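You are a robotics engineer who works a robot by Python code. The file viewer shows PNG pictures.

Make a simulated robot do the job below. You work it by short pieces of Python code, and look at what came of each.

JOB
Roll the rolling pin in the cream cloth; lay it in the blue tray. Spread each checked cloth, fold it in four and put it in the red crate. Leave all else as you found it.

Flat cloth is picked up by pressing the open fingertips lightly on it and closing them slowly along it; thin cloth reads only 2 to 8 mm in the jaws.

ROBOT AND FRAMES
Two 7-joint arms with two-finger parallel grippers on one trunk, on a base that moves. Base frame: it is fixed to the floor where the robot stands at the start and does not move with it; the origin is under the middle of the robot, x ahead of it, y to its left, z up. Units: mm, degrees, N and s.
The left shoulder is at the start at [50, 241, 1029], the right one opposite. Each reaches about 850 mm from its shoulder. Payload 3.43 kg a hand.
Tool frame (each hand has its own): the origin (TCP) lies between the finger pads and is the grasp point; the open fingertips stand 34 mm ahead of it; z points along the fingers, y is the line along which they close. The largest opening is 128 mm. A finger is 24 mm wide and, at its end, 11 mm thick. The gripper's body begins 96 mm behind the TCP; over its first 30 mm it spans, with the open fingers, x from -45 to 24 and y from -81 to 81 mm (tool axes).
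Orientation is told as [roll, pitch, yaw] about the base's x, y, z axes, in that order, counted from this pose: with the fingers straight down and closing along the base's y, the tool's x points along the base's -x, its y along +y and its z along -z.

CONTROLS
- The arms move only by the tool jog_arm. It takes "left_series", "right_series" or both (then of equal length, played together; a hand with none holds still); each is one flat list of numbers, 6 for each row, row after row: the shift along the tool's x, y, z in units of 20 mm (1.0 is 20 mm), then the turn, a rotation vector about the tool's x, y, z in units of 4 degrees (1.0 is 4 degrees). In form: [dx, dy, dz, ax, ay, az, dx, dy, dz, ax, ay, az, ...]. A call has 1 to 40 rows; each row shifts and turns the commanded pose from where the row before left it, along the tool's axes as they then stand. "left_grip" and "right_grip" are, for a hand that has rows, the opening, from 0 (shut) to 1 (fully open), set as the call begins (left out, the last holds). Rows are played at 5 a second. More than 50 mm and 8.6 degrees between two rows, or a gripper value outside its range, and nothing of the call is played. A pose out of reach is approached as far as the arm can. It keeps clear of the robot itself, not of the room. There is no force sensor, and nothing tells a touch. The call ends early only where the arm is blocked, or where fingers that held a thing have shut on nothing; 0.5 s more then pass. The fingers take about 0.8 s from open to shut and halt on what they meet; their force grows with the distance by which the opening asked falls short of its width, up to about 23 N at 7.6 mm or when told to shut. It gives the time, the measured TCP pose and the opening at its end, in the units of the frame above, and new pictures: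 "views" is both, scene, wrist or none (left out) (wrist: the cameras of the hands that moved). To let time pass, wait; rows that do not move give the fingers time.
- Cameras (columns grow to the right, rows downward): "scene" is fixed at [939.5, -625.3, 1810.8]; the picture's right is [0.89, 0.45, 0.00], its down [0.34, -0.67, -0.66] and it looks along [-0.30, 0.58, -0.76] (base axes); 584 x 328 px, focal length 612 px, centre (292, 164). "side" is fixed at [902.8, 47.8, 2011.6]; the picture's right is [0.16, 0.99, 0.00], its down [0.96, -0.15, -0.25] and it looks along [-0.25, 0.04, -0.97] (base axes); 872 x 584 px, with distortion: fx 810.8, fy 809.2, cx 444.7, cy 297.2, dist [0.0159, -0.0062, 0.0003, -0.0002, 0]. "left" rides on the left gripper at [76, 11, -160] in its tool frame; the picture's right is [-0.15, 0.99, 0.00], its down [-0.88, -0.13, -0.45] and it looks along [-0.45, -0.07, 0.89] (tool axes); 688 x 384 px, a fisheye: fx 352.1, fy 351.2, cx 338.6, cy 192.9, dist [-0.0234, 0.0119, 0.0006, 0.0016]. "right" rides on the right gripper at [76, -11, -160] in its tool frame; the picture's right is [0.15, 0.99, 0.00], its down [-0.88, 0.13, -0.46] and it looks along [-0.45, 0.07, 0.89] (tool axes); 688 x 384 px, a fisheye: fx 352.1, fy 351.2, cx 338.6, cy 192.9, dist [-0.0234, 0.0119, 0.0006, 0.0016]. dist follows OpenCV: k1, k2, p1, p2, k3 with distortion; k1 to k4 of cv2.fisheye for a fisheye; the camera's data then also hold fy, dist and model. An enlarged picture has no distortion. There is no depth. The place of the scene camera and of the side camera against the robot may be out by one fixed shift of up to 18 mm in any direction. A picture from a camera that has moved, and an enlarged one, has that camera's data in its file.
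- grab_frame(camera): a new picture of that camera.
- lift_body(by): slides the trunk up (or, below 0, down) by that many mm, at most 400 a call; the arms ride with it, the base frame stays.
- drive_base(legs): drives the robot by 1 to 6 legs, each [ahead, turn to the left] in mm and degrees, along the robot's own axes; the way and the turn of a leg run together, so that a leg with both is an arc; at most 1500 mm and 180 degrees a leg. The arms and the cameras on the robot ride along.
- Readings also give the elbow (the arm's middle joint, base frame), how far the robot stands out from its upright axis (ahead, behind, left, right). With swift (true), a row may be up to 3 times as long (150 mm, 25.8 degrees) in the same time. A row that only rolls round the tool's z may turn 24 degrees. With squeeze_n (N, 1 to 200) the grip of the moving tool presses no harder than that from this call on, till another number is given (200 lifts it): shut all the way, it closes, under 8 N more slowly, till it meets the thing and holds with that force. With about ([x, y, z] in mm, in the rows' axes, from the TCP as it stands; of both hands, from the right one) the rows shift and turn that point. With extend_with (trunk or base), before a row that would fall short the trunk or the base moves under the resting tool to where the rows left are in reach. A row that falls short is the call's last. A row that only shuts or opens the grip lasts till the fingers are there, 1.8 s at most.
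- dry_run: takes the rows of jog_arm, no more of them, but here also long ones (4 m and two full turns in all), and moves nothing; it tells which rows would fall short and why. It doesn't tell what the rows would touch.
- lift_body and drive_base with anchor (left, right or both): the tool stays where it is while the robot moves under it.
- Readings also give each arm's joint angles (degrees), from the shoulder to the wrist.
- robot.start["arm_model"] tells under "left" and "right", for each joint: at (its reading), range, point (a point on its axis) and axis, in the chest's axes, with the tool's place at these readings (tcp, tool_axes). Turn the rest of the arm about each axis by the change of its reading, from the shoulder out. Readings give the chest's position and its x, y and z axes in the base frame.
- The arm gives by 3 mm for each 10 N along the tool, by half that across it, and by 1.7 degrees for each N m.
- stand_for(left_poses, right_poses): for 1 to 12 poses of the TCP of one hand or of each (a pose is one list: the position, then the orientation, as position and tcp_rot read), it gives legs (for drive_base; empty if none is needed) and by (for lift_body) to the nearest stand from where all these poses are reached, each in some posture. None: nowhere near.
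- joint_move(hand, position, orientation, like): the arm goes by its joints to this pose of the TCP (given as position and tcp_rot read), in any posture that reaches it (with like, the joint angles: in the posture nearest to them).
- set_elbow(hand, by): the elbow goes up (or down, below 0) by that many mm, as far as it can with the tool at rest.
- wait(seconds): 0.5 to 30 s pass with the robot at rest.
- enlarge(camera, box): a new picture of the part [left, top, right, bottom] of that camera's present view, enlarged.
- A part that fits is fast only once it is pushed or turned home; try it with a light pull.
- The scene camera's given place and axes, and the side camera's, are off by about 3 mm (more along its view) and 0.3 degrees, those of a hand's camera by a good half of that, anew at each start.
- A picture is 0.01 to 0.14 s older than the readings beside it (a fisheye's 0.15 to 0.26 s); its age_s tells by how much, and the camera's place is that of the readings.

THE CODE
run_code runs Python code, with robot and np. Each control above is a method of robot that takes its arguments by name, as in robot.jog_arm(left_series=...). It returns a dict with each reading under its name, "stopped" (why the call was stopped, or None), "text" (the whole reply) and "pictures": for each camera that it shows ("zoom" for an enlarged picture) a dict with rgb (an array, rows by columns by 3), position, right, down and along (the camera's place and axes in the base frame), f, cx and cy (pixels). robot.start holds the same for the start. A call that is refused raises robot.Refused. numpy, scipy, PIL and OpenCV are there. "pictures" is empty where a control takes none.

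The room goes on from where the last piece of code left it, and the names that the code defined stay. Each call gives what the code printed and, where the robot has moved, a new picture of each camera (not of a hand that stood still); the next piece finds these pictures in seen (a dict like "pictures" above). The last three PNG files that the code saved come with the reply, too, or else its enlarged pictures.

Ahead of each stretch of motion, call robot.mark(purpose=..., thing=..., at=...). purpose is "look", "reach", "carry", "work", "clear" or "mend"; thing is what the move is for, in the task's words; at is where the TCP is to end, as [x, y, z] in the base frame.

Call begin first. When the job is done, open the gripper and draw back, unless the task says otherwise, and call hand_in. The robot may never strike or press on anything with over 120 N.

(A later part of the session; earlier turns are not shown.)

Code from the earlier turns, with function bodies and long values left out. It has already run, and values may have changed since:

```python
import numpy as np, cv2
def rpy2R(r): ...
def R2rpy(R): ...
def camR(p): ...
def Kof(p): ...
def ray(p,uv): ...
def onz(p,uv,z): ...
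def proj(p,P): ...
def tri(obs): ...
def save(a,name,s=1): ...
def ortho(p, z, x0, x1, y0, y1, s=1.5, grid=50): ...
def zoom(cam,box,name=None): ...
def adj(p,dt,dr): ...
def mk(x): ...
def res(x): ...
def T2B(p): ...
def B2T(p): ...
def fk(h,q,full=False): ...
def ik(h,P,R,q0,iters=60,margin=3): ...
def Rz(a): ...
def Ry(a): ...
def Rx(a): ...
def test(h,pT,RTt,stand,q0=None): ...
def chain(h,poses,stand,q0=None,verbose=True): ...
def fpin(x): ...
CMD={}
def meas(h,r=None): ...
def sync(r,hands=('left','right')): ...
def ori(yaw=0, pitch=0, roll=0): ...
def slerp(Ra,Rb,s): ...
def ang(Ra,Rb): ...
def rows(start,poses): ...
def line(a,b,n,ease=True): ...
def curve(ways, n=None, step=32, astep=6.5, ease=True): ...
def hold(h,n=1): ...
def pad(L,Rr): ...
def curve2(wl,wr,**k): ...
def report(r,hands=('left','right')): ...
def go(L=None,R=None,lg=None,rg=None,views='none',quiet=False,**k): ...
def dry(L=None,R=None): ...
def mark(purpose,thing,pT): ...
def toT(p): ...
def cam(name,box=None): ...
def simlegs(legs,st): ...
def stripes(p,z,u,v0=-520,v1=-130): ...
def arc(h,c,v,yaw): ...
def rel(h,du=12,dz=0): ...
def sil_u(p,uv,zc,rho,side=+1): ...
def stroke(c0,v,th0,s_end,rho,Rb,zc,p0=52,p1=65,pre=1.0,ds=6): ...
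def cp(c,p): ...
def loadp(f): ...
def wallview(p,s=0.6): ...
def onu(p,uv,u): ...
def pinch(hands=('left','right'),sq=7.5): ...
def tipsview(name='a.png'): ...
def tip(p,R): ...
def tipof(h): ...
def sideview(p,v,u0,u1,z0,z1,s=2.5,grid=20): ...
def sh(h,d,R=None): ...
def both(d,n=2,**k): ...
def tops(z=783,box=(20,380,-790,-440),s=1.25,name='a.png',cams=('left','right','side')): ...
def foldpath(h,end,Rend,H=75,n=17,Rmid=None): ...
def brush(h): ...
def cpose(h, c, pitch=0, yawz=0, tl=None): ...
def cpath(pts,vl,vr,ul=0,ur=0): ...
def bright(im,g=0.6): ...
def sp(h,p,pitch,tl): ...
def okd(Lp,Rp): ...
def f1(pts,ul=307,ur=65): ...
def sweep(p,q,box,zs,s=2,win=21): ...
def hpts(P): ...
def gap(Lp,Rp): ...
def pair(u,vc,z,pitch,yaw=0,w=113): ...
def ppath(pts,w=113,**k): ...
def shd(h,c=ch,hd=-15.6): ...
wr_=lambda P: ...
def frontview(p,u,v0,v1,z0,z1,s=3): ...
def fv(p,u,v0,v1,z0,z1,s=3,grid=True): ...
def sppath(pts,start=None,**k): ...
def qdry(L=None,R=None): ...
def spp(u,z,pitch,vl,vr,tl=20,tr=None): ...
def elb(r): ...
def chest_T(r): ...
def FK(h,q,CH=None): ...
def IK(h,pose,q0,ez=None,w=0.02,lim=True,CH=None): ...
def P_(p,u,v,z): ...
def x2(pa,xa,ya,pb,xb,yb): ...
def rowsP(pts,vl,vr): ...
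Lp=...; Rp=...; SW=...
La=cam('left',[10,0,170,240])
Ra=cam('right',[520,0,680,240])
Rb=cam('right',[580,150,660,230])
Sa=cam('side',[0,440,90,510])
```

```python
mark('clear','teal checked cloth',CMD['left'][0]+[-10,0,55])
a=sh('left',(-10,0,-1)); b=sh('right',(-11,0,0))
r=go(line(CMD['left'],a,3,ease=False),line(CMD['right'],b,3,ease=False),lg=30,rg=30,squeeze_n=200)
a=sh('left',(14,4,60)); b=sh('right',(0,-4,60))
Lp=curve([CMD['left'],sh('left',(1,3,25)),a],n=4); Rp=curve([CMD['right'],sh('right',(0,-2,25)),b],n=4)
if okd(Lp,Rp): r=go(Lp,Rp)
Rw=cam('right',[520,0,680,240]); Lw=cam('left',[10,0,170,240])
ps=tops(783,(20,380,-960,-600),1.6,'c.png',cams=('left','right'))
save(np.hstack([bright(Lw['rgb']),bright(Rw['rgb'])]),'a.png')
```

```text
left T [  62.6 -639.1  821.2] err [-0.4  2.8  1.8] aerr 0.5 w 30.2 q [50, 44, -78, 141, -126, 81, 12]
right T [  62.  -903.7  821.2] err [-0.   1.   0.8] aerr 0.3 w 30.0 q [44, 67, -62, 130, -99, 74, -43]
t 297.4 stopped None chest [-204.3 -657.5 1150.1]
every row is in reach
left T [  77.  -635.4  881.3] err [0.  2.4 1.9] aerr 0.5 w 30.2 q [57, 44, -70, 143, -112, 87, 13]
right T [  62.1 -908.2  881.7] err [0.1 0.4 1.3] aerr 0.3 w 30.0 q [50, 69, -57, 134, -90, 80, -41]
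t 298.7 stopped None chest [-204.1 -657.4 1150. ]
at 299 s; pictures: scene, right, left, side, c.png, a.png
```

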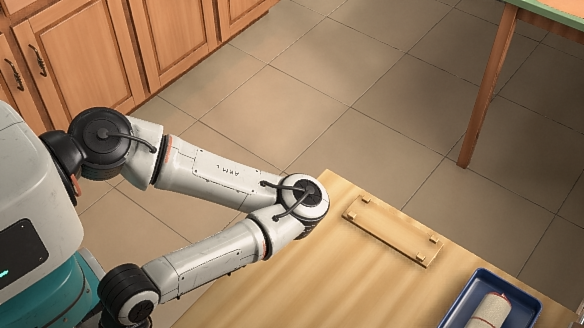

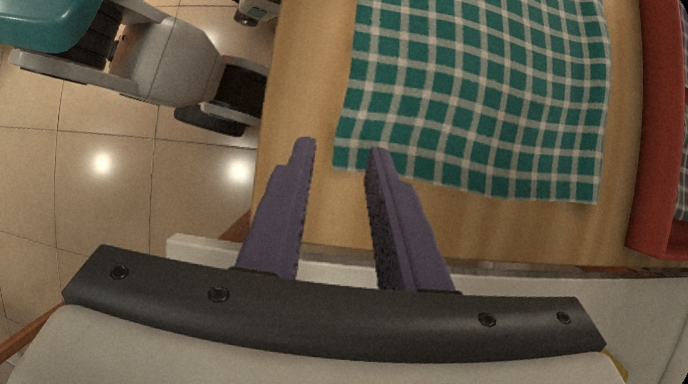

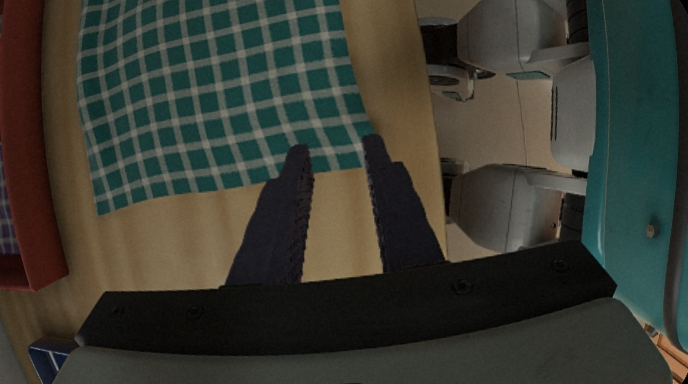

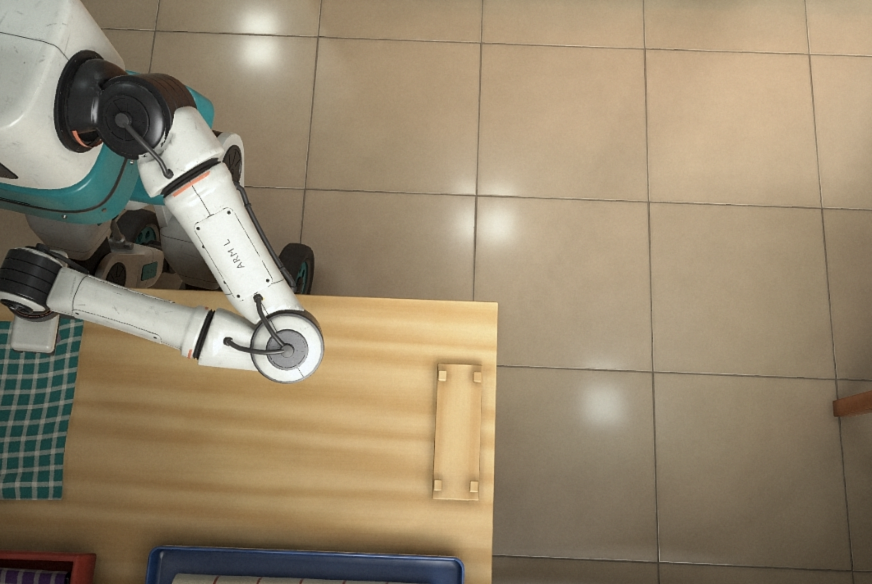

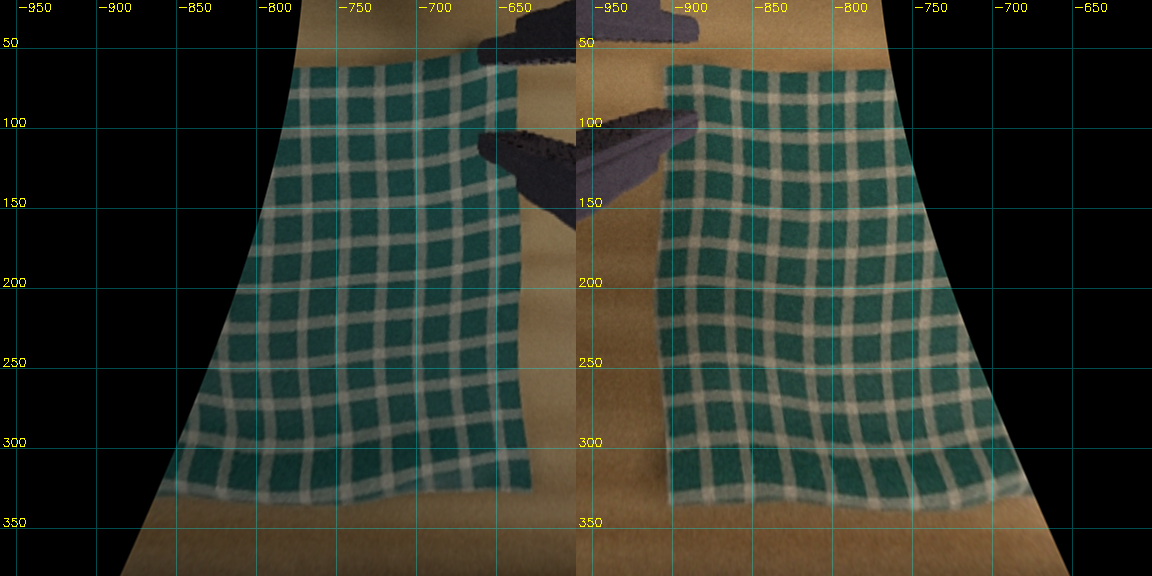

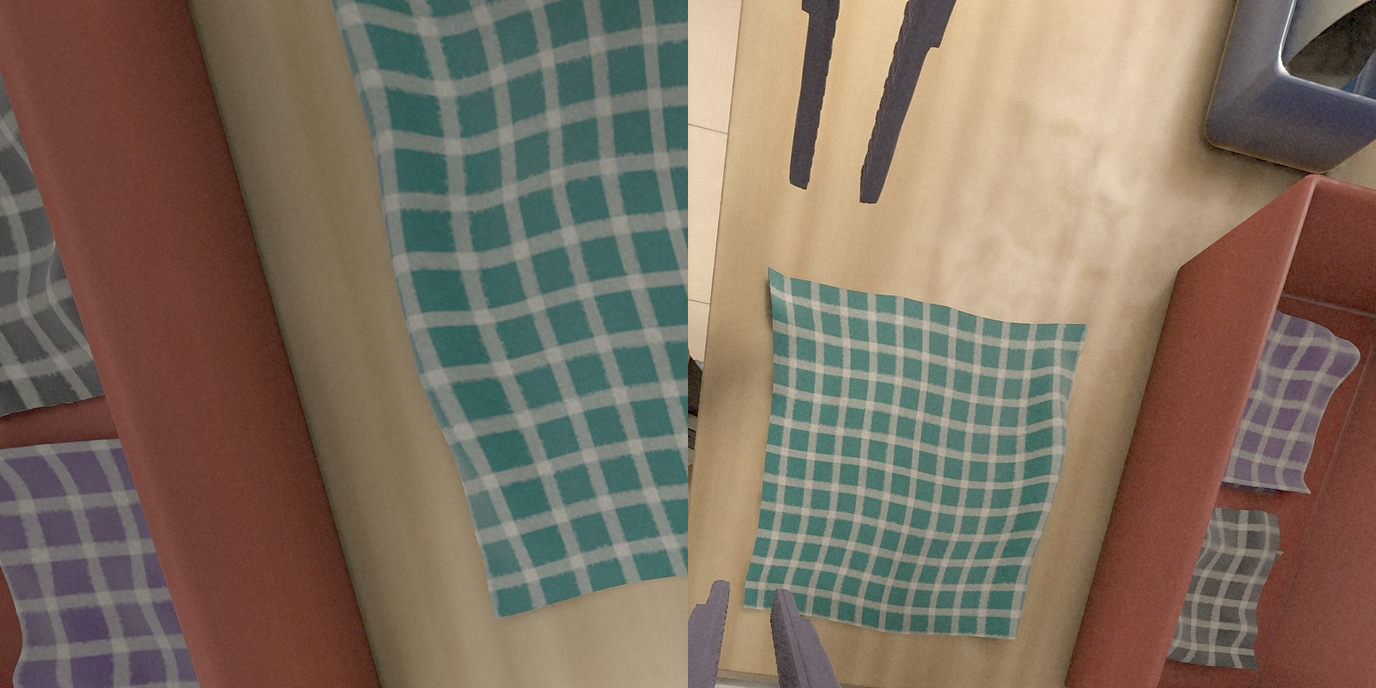

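```python
Le=(np.array([311,-770,842.]),ori(0)); Re=(np.array([79,-768,834.]),ori(0))
Lm=(np.array([240,-695,888.]),slerp(CMD['left'][1],Le[1],0.5)); Rm=(np.array([70,-866,880.]),slerp(CMD['right'][1],Re[1],0.55))
Lp,Rp=curve2([CMD['left'],Lm,Le],[CMD['right'],Rm,Re],astep=6.5)
print(len(Lp),gap(Lp,Rp))
if okd(Lp,Rp):
    mark('reach','teal checked cloth: middle of far and near edge',Le[0]-[0,0,27])
    r=go(Lp,Rp,lg=58,rg=58); print(elb(r))
    ps=tops(783,(20,380,-960,-600),1.6,'c.png',cams=('left','right'))
    tipsview('a.png')
```

```text
15 [171, 159, 150, 143, 141, 124, 109, 96, 76, 59, 54, 56, 67, 79, 87]
every row is in reach
left T [ 310.1 -767.7  842.6] err [-0.9  2.3  0.6] aerr 0.5 w 58.3 q [78, 2, -84, 61, -103, 90, -111]
right T [  79.4 -767.7  834.3] err [0.4 0.3 0.3] aerr 0.2 w 58.1 q [66, 25, -84, 124, -110, 98, -94]
t 302.2 stopped None chest [-204.2 -657.6 1149.7]
{'left': array([ 186., -495., 1087.]), 'right': array([   41., -1064.,  1035.])}
at 302 s; pictures: scene, right, left, side, c.png, a.png
```

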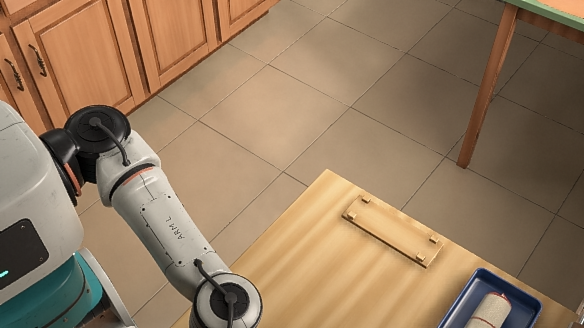

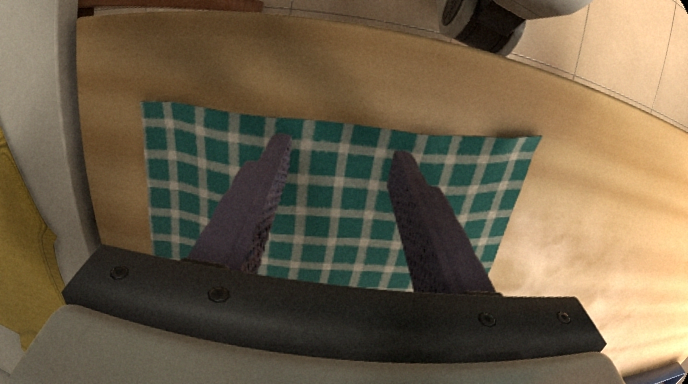

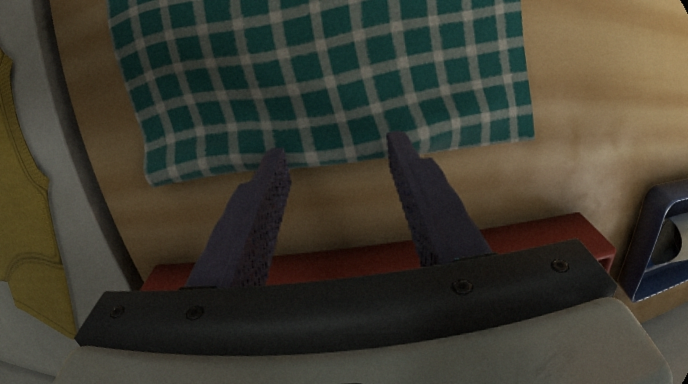

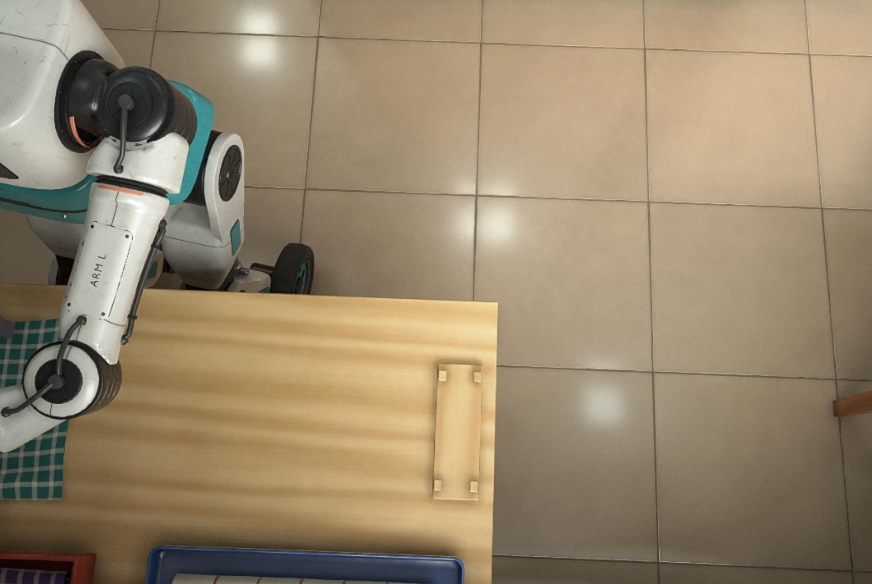

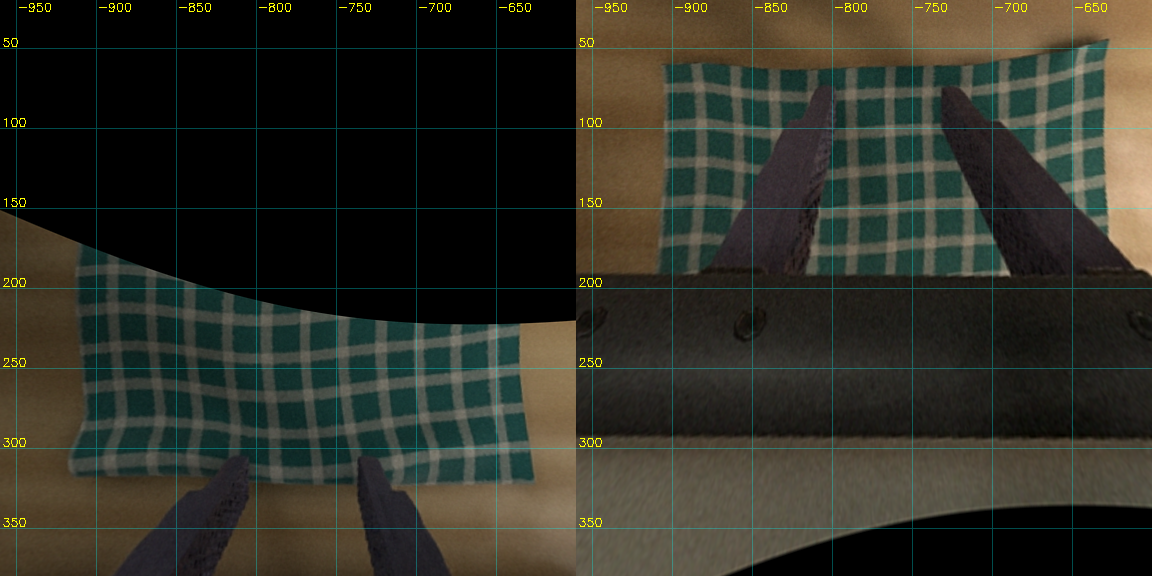

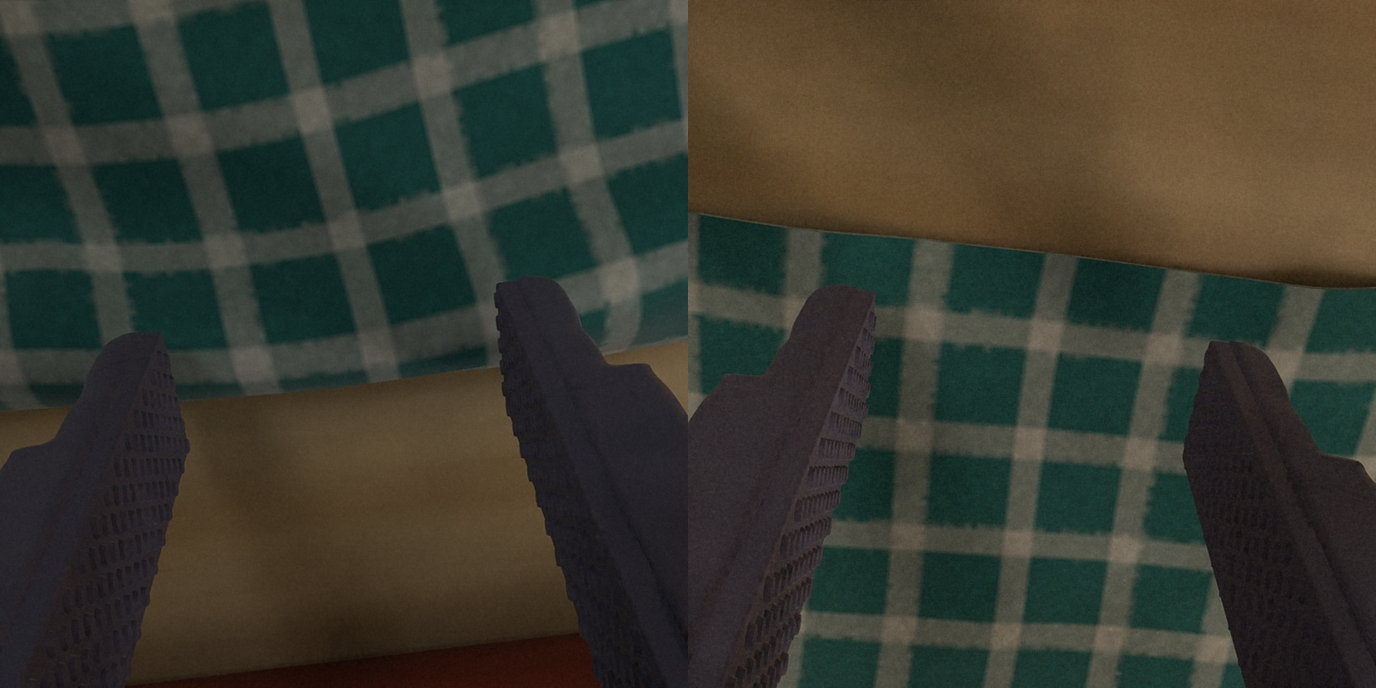

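```python
Le=(np.array([312,-769.5,814.4]),ori(0)); Re=(np.array([78,-767.5,814.3]),ori(0))
r=go(line(CMD['left'],Le,4),line(CMD['right'],Re,4))
ps=tops(783,(20,380,-960,-600),1.6,'c.png',cams=('left','right'))
save(bright(cam('left',[100,60,330,230])['rgb']),'a.png')
```

```text
left T [ 311.  -767.1  816. ] err [-1.   2.4  1.6] aerr 0.3 w 58.3 q [76, 1, -85, 59, -104, 87, -112]
right T [  78.2 -767.4  815.7] err [0.2 0.1 1.4] aerr 0.3 w 58.1 q [64, 25, -86, 123, -113, 96, -94]
t 303.3 stopped None chest [-204.3 -657.4 1149.8]
at 303 s; pictures: scene, right, left, side, c.png, a.png
```

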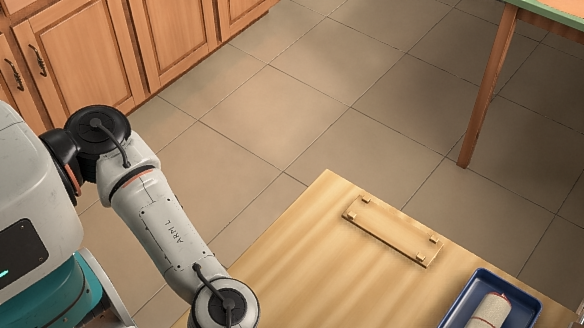

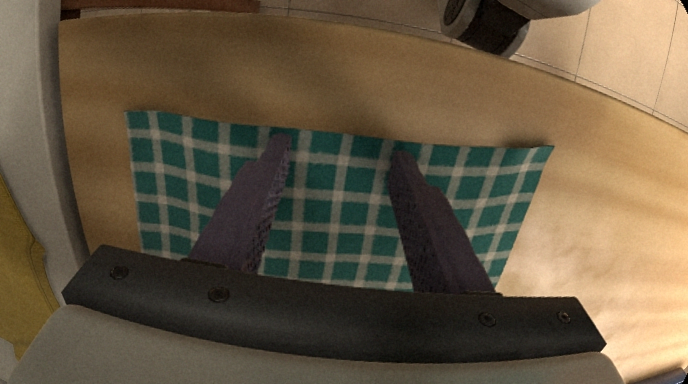

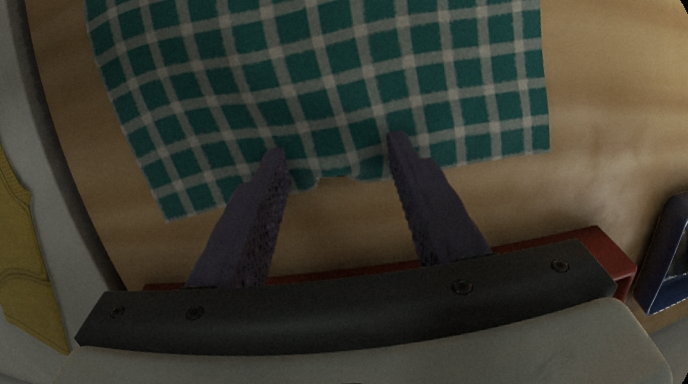

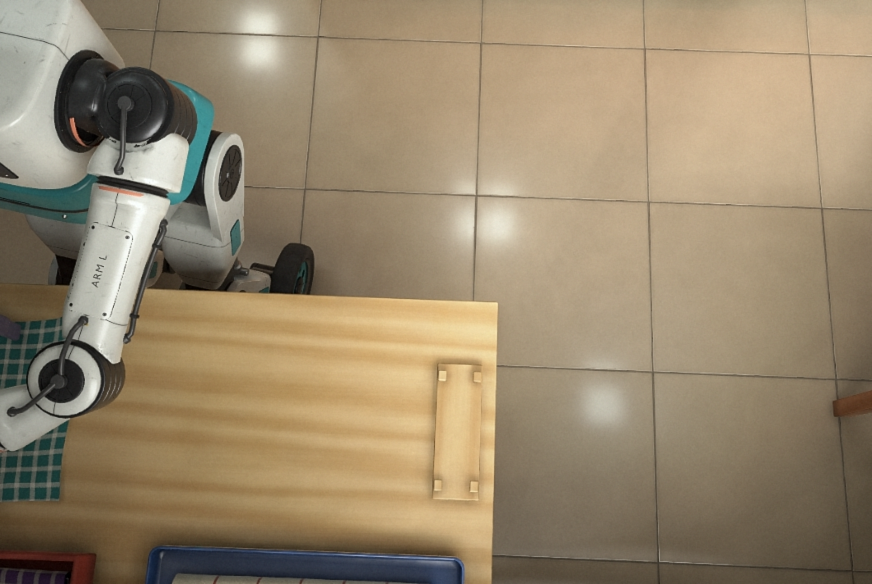

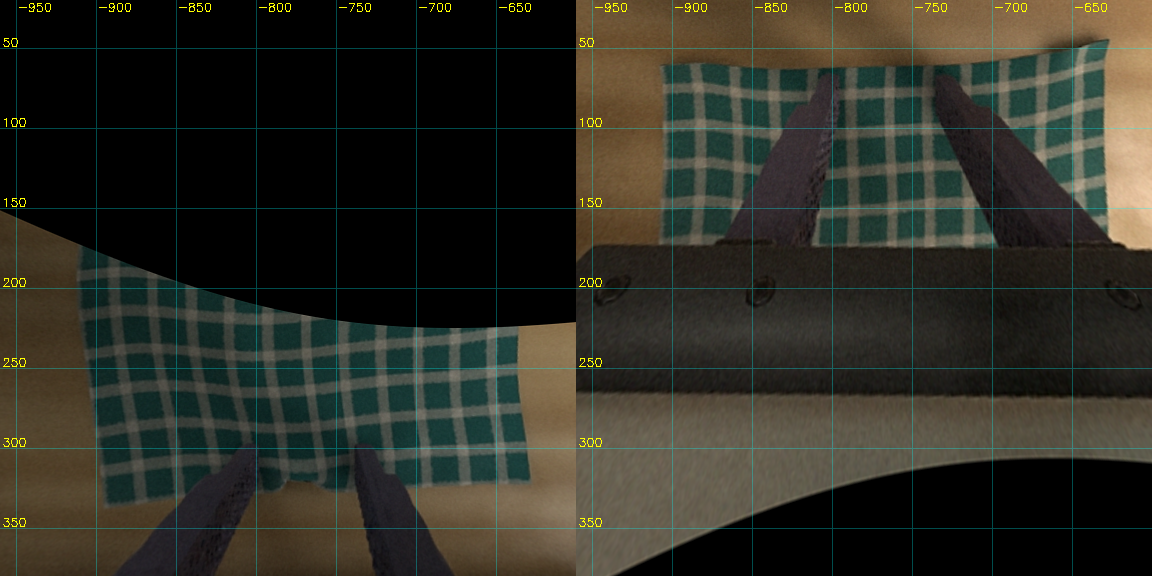

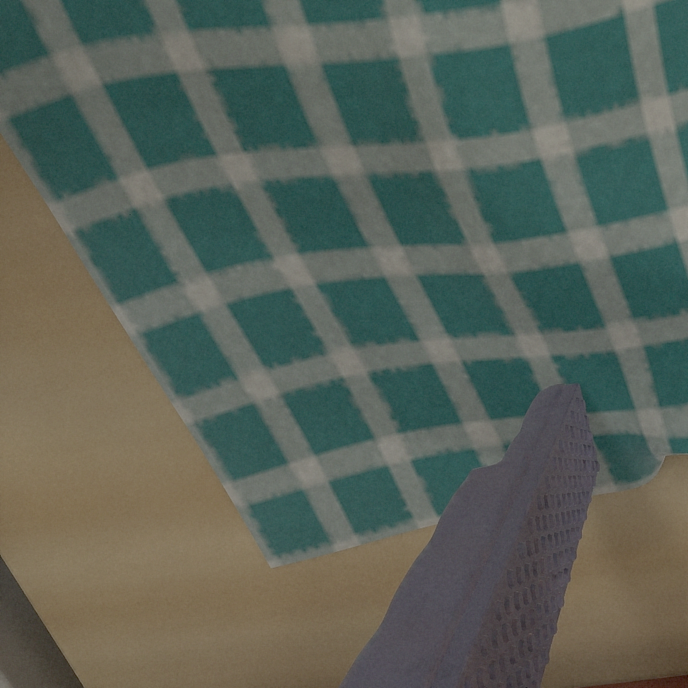

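```python
Lp=[sh('left',(0,1,5)),sh('left',(0,6,5)),sh('left',(0,7,0))]; Rp=[sh('right',(0,0.5,5)),sh('right',(0,3.5,5)),sh('right',(0,4,0))]
r=go(Lp,Rp)
ps=tops(783,(20,380,-960,-600),1.6,'c.png',cams=('left','right'))
r=go(hold('left'),hold('right'),lg=0,rg=0,squeeze_n=7.5)
tipsview('a.png')
```

```text
left T [ 311.  -759.9  815.9] err [-1.   2.6  1.5] aerr 0.3 w 58.3 q [76, 3, -85, 61, -104, 87, -112]
right T [  78.3 -763.6  815.7] err [ 0.3 -0.1  1.4] aerr 0.3 w 58.1 q [64, 24, -86, 123, -113, 96, -94]
t 304.4 stopped None chest [-204.4 -657.4 1149.9]
left T [ 310.9 -760.4  815.9] err [-1.1  2.1  1.5] aerr 0.2 w 6.2 q [76, 3, -85, 61, -105, 87, -111]
right T [  77.5 -763.   815.8] err [-0.5  0.5  1.5] aerr 0.3 w 12.2 q [64, 24, -86, 123, -114, 96, -94]
t 308.6 stopped None chest [-204.4 -657.4 1149.8]
at 309 s; pictures: scene, right, left, side, c.png, a.png
```

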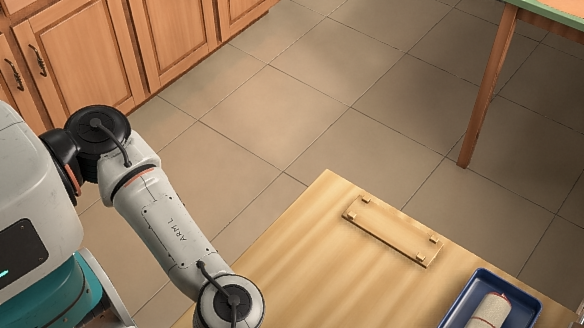

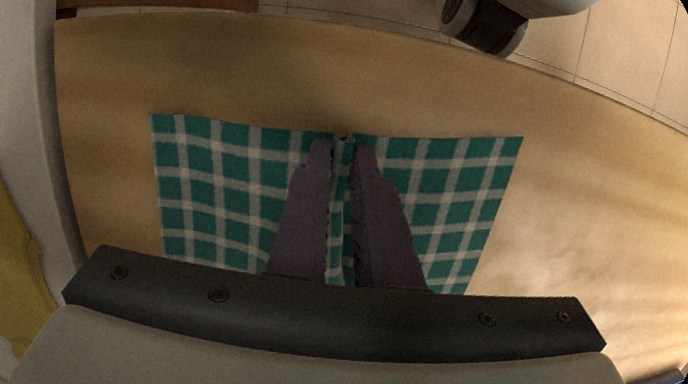

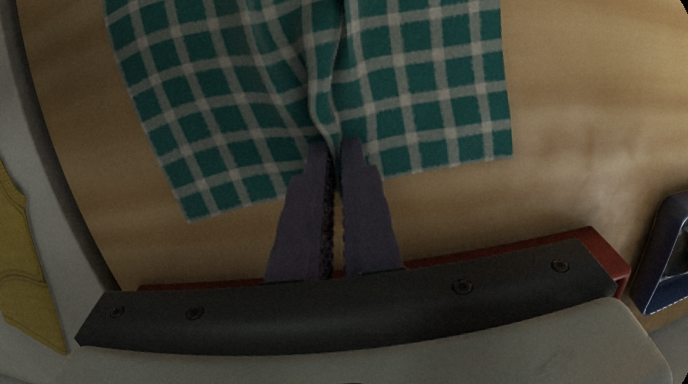

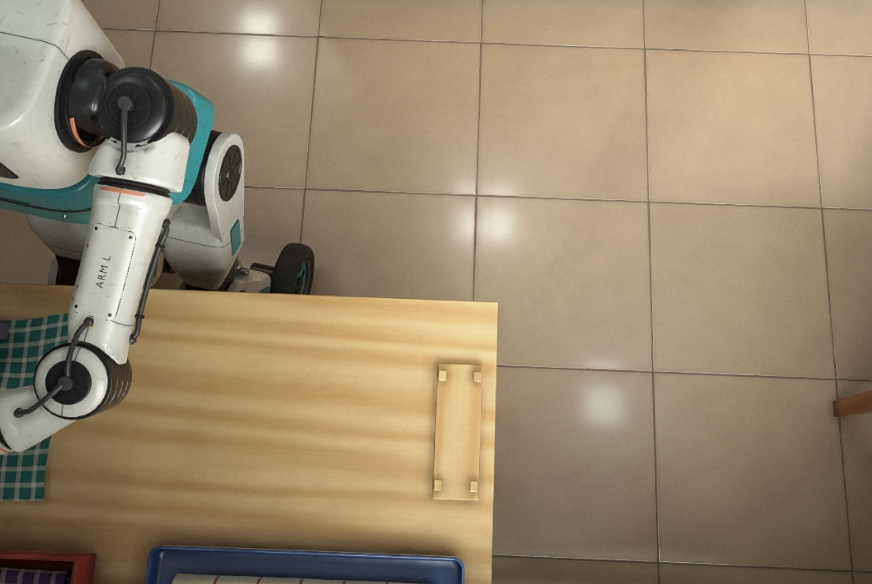

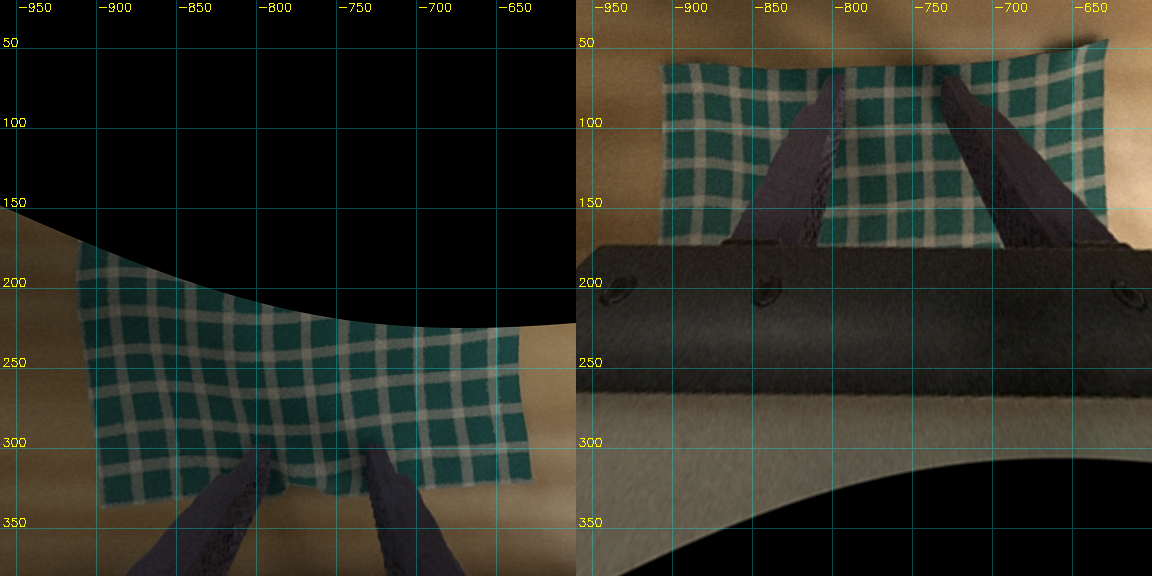

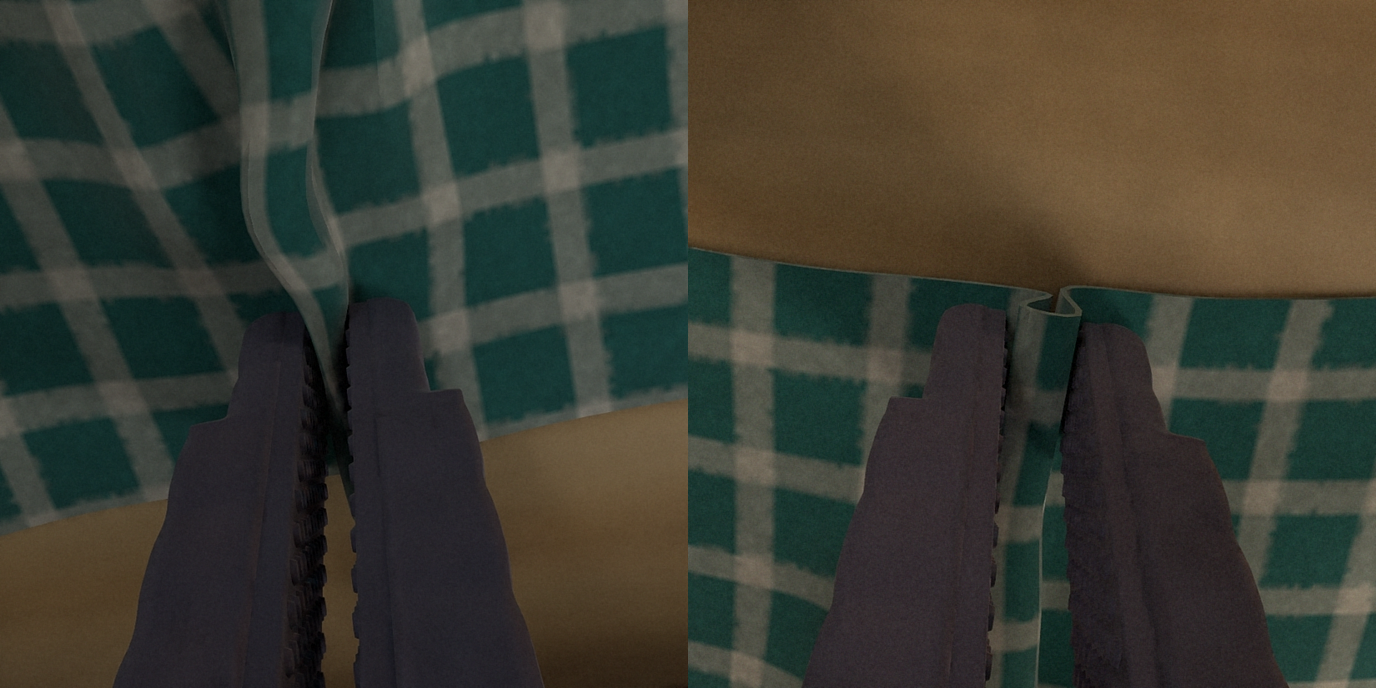

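```python
UL,UR=313,77
wl,wr=f1([(-762,800,0),(-758,845,0),(-735,905,3),(-680,932,8)],UL,UR)
Lp,Rp=curve2(wl,wr,step=18)
n=5
if okd(Lp,Rp):
    mark('work','teal checked cloth: first fold',Lp[-1][0])
    r=go(Lp[:n],Rp[:n])
    if r['stopped'] is None and min(r['left_gripper_width'],r['right_gripper_width'])>1.5:
        r=go(Lp[n:],Rp[n:])
    save(np.hstack([bright(cam('left',[240,20,440,220])['rgb']),bright(cam('right',[240,70,440,270])['rgb'])]),'a.png')
    save(bright(cam('side',[0,280,160,520])['rgb']),'b.png')
```

```text
every row is in reach
left T [ 312.7 -752.2  899.1] err [-0.3  2.1  1.2] aerr 0.5 w 3.0 q [83, 4, -81, 65, -100, 96, -110]
right T [  76.9 -754.2  898.7] err [-0.1  0.1  0.9] aerr 0.2 w 12.2 q [79, 23, -83, 126, -97, 97, -88]
t 310.3 stopped None chest [-204.3 -657.5 1149.3]
left T [ 313.  -682.3  966.5] err [-0.   2.4  0.8] aerr 0.4 w 3.0 q [94, 12, -87, 73, -90, 103, -109]
right T [  77.4 -684.9  966.6] err [ 0.4 -0.2  0.9] aerr 0.2 w 12.2 q [84, 13, -75, 121, -89, 97, -83]
t 312.0 stopped None chest [-204.  -657.5 1149.6]
at 313 s; pictures: scene, right, left, side, a.png, b.png
```

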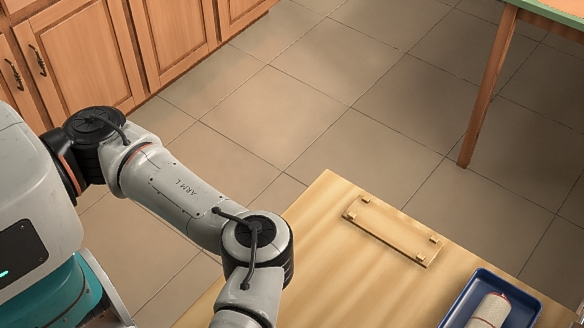

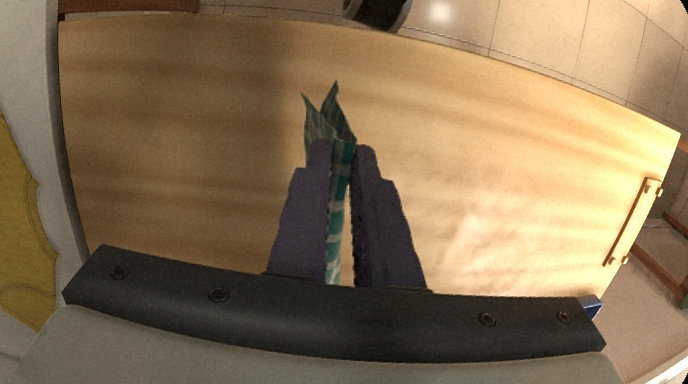

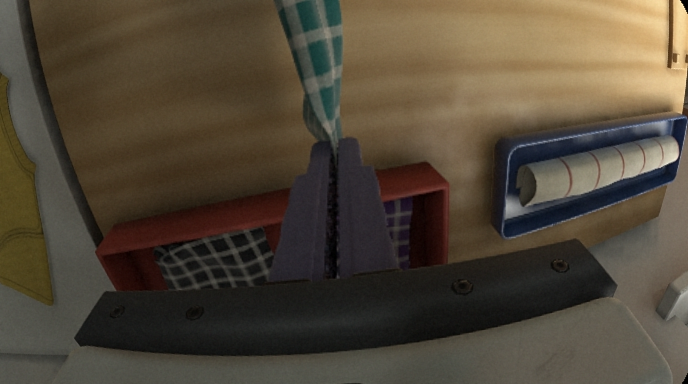

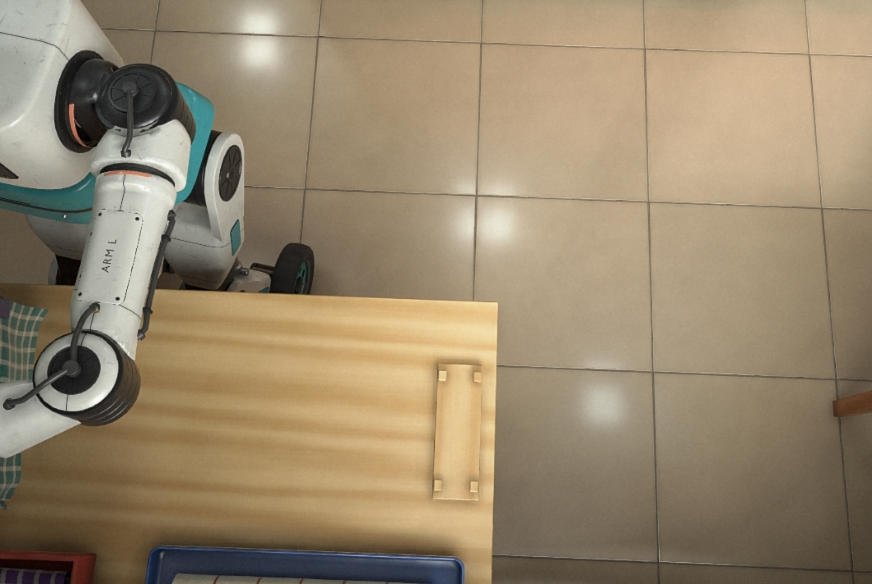

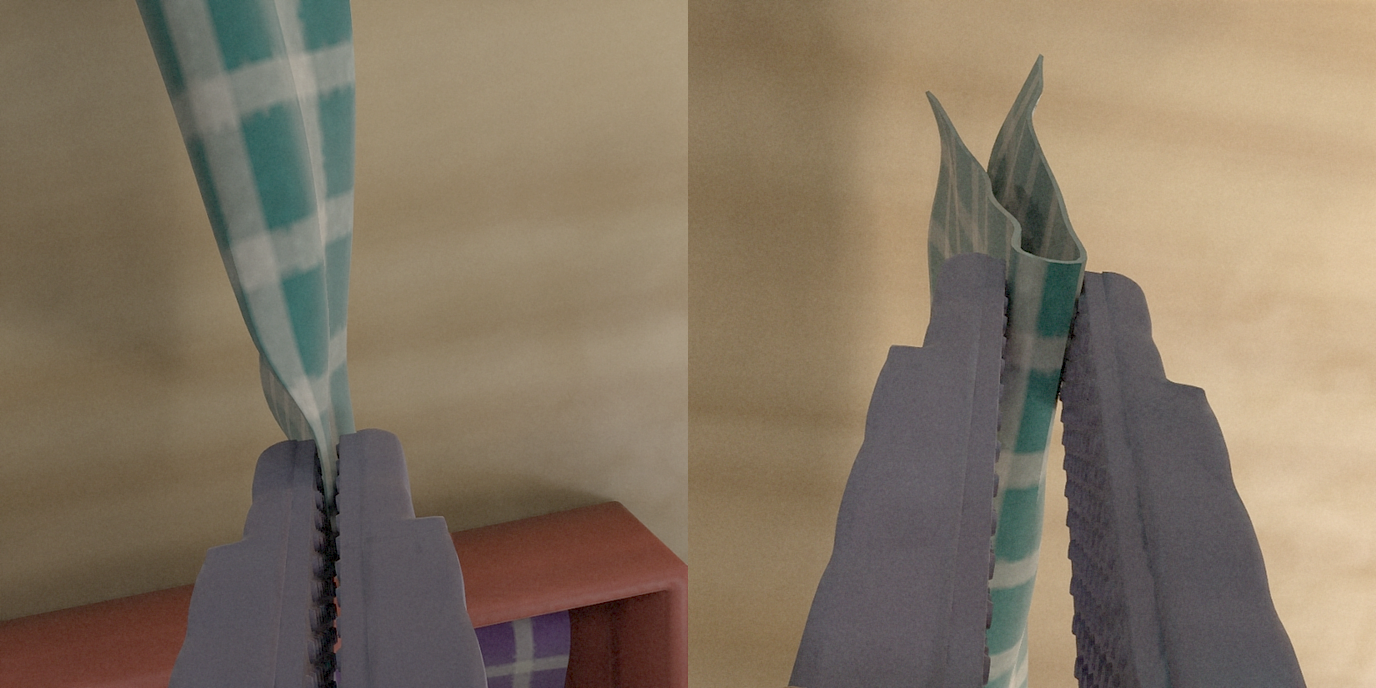

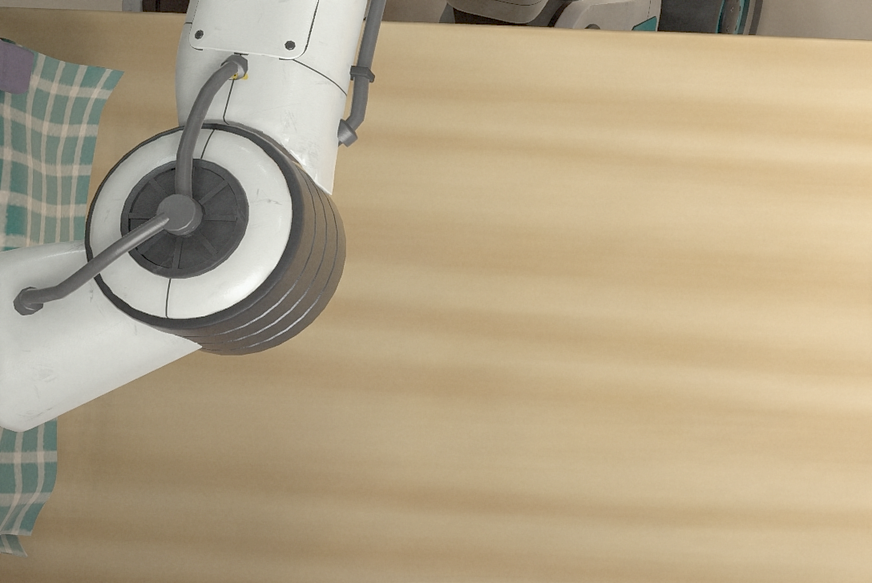

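```python
pts=[(-676,920,8),(-672,916,8),(-646,914,9),(-680,894,11),(-712,866,13),(-741,835,14),(-764,808,13),(-777,793,12),(-781,789,12)]
wl,wr=f1(pts,UL,UR); Lp,Rp=wl[1:],wr[1:]
if okd(Lp+[(Lp[-1][0]+[0,-8,0],Lp[-1][1])],Rp+[(Rp[-1][0]+[0,-8,0],Rp[-1][1])]):
    r=go(Lp,Rp)
    ps=tops(785,(20,380,-900,-580),1.5,'c.png')
    save(np.hstack([bright(cam('left',[300,20,520,220])['rgb']),bright(cam('right',[300,70,520,270])['rgb'])]),'a.png')
```

```text
left hand would fall short: row 10 (row 10: the arm would meet the robot's body; short by 3.0 mm and 0.0 degrees; the last pose is in reach with the trunk moved by -50.0 mm; with extend_with the robot looks for a place from which the rows are in reach)
at 314 s; pictures: scene, side
```

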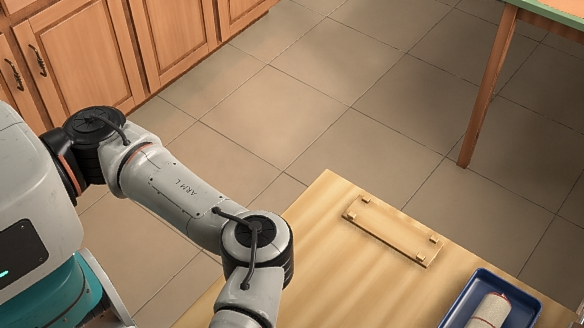

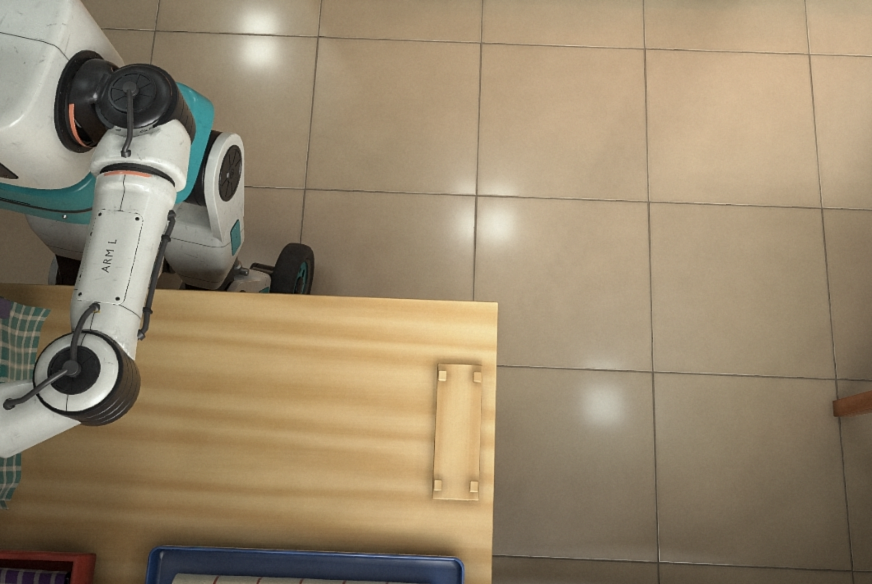

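```python
pts=[(-669,921,8),(-661,916,8),(-634,914,9),(-668,894,11),(-700,866,13),(-729,835,14),(-752,808,13),(-765,793,12),(-769,789,12)]
wl,wr=f1(pts,UL,UR); Lp,Rp=wl[1:],wr[1:]
if okd(Lp+[(Lp[-1][0]+[0,-8,0],Lp[-1][1])],Rp+[(Rp[-1][0]+[0,-8,0],Rp[-1][1])]):
    r=go(Lp,Rp)
    ps=tops(785,(20,380,-900,-580),1.5,'c.png')
    save(np.hstack([bright(cam('left',[300,20,520,220])['rgb']),bright(cam('right',[300,70,520,270])['rgb'])]),'a.png')
```

```text
every row is in reach
left T [ 312.4 -773.3  822.7] err [-0.6  2.8  0.4] aerr 0.3 w 3.0 q [81, -12, -96, 40, -98, 92, -116]
right T [  77.1 -775.8  822.4] err [0.1 0.2 0.1] aerr 0.2 w 12.2 q [67, 37, -87, 128, -109, 80, -101]
t 316.4 stopped None chest [-204.2 -657.3 1149.6]
at 316 s; pictures: scene, right, left, side, c.png, a.png
```

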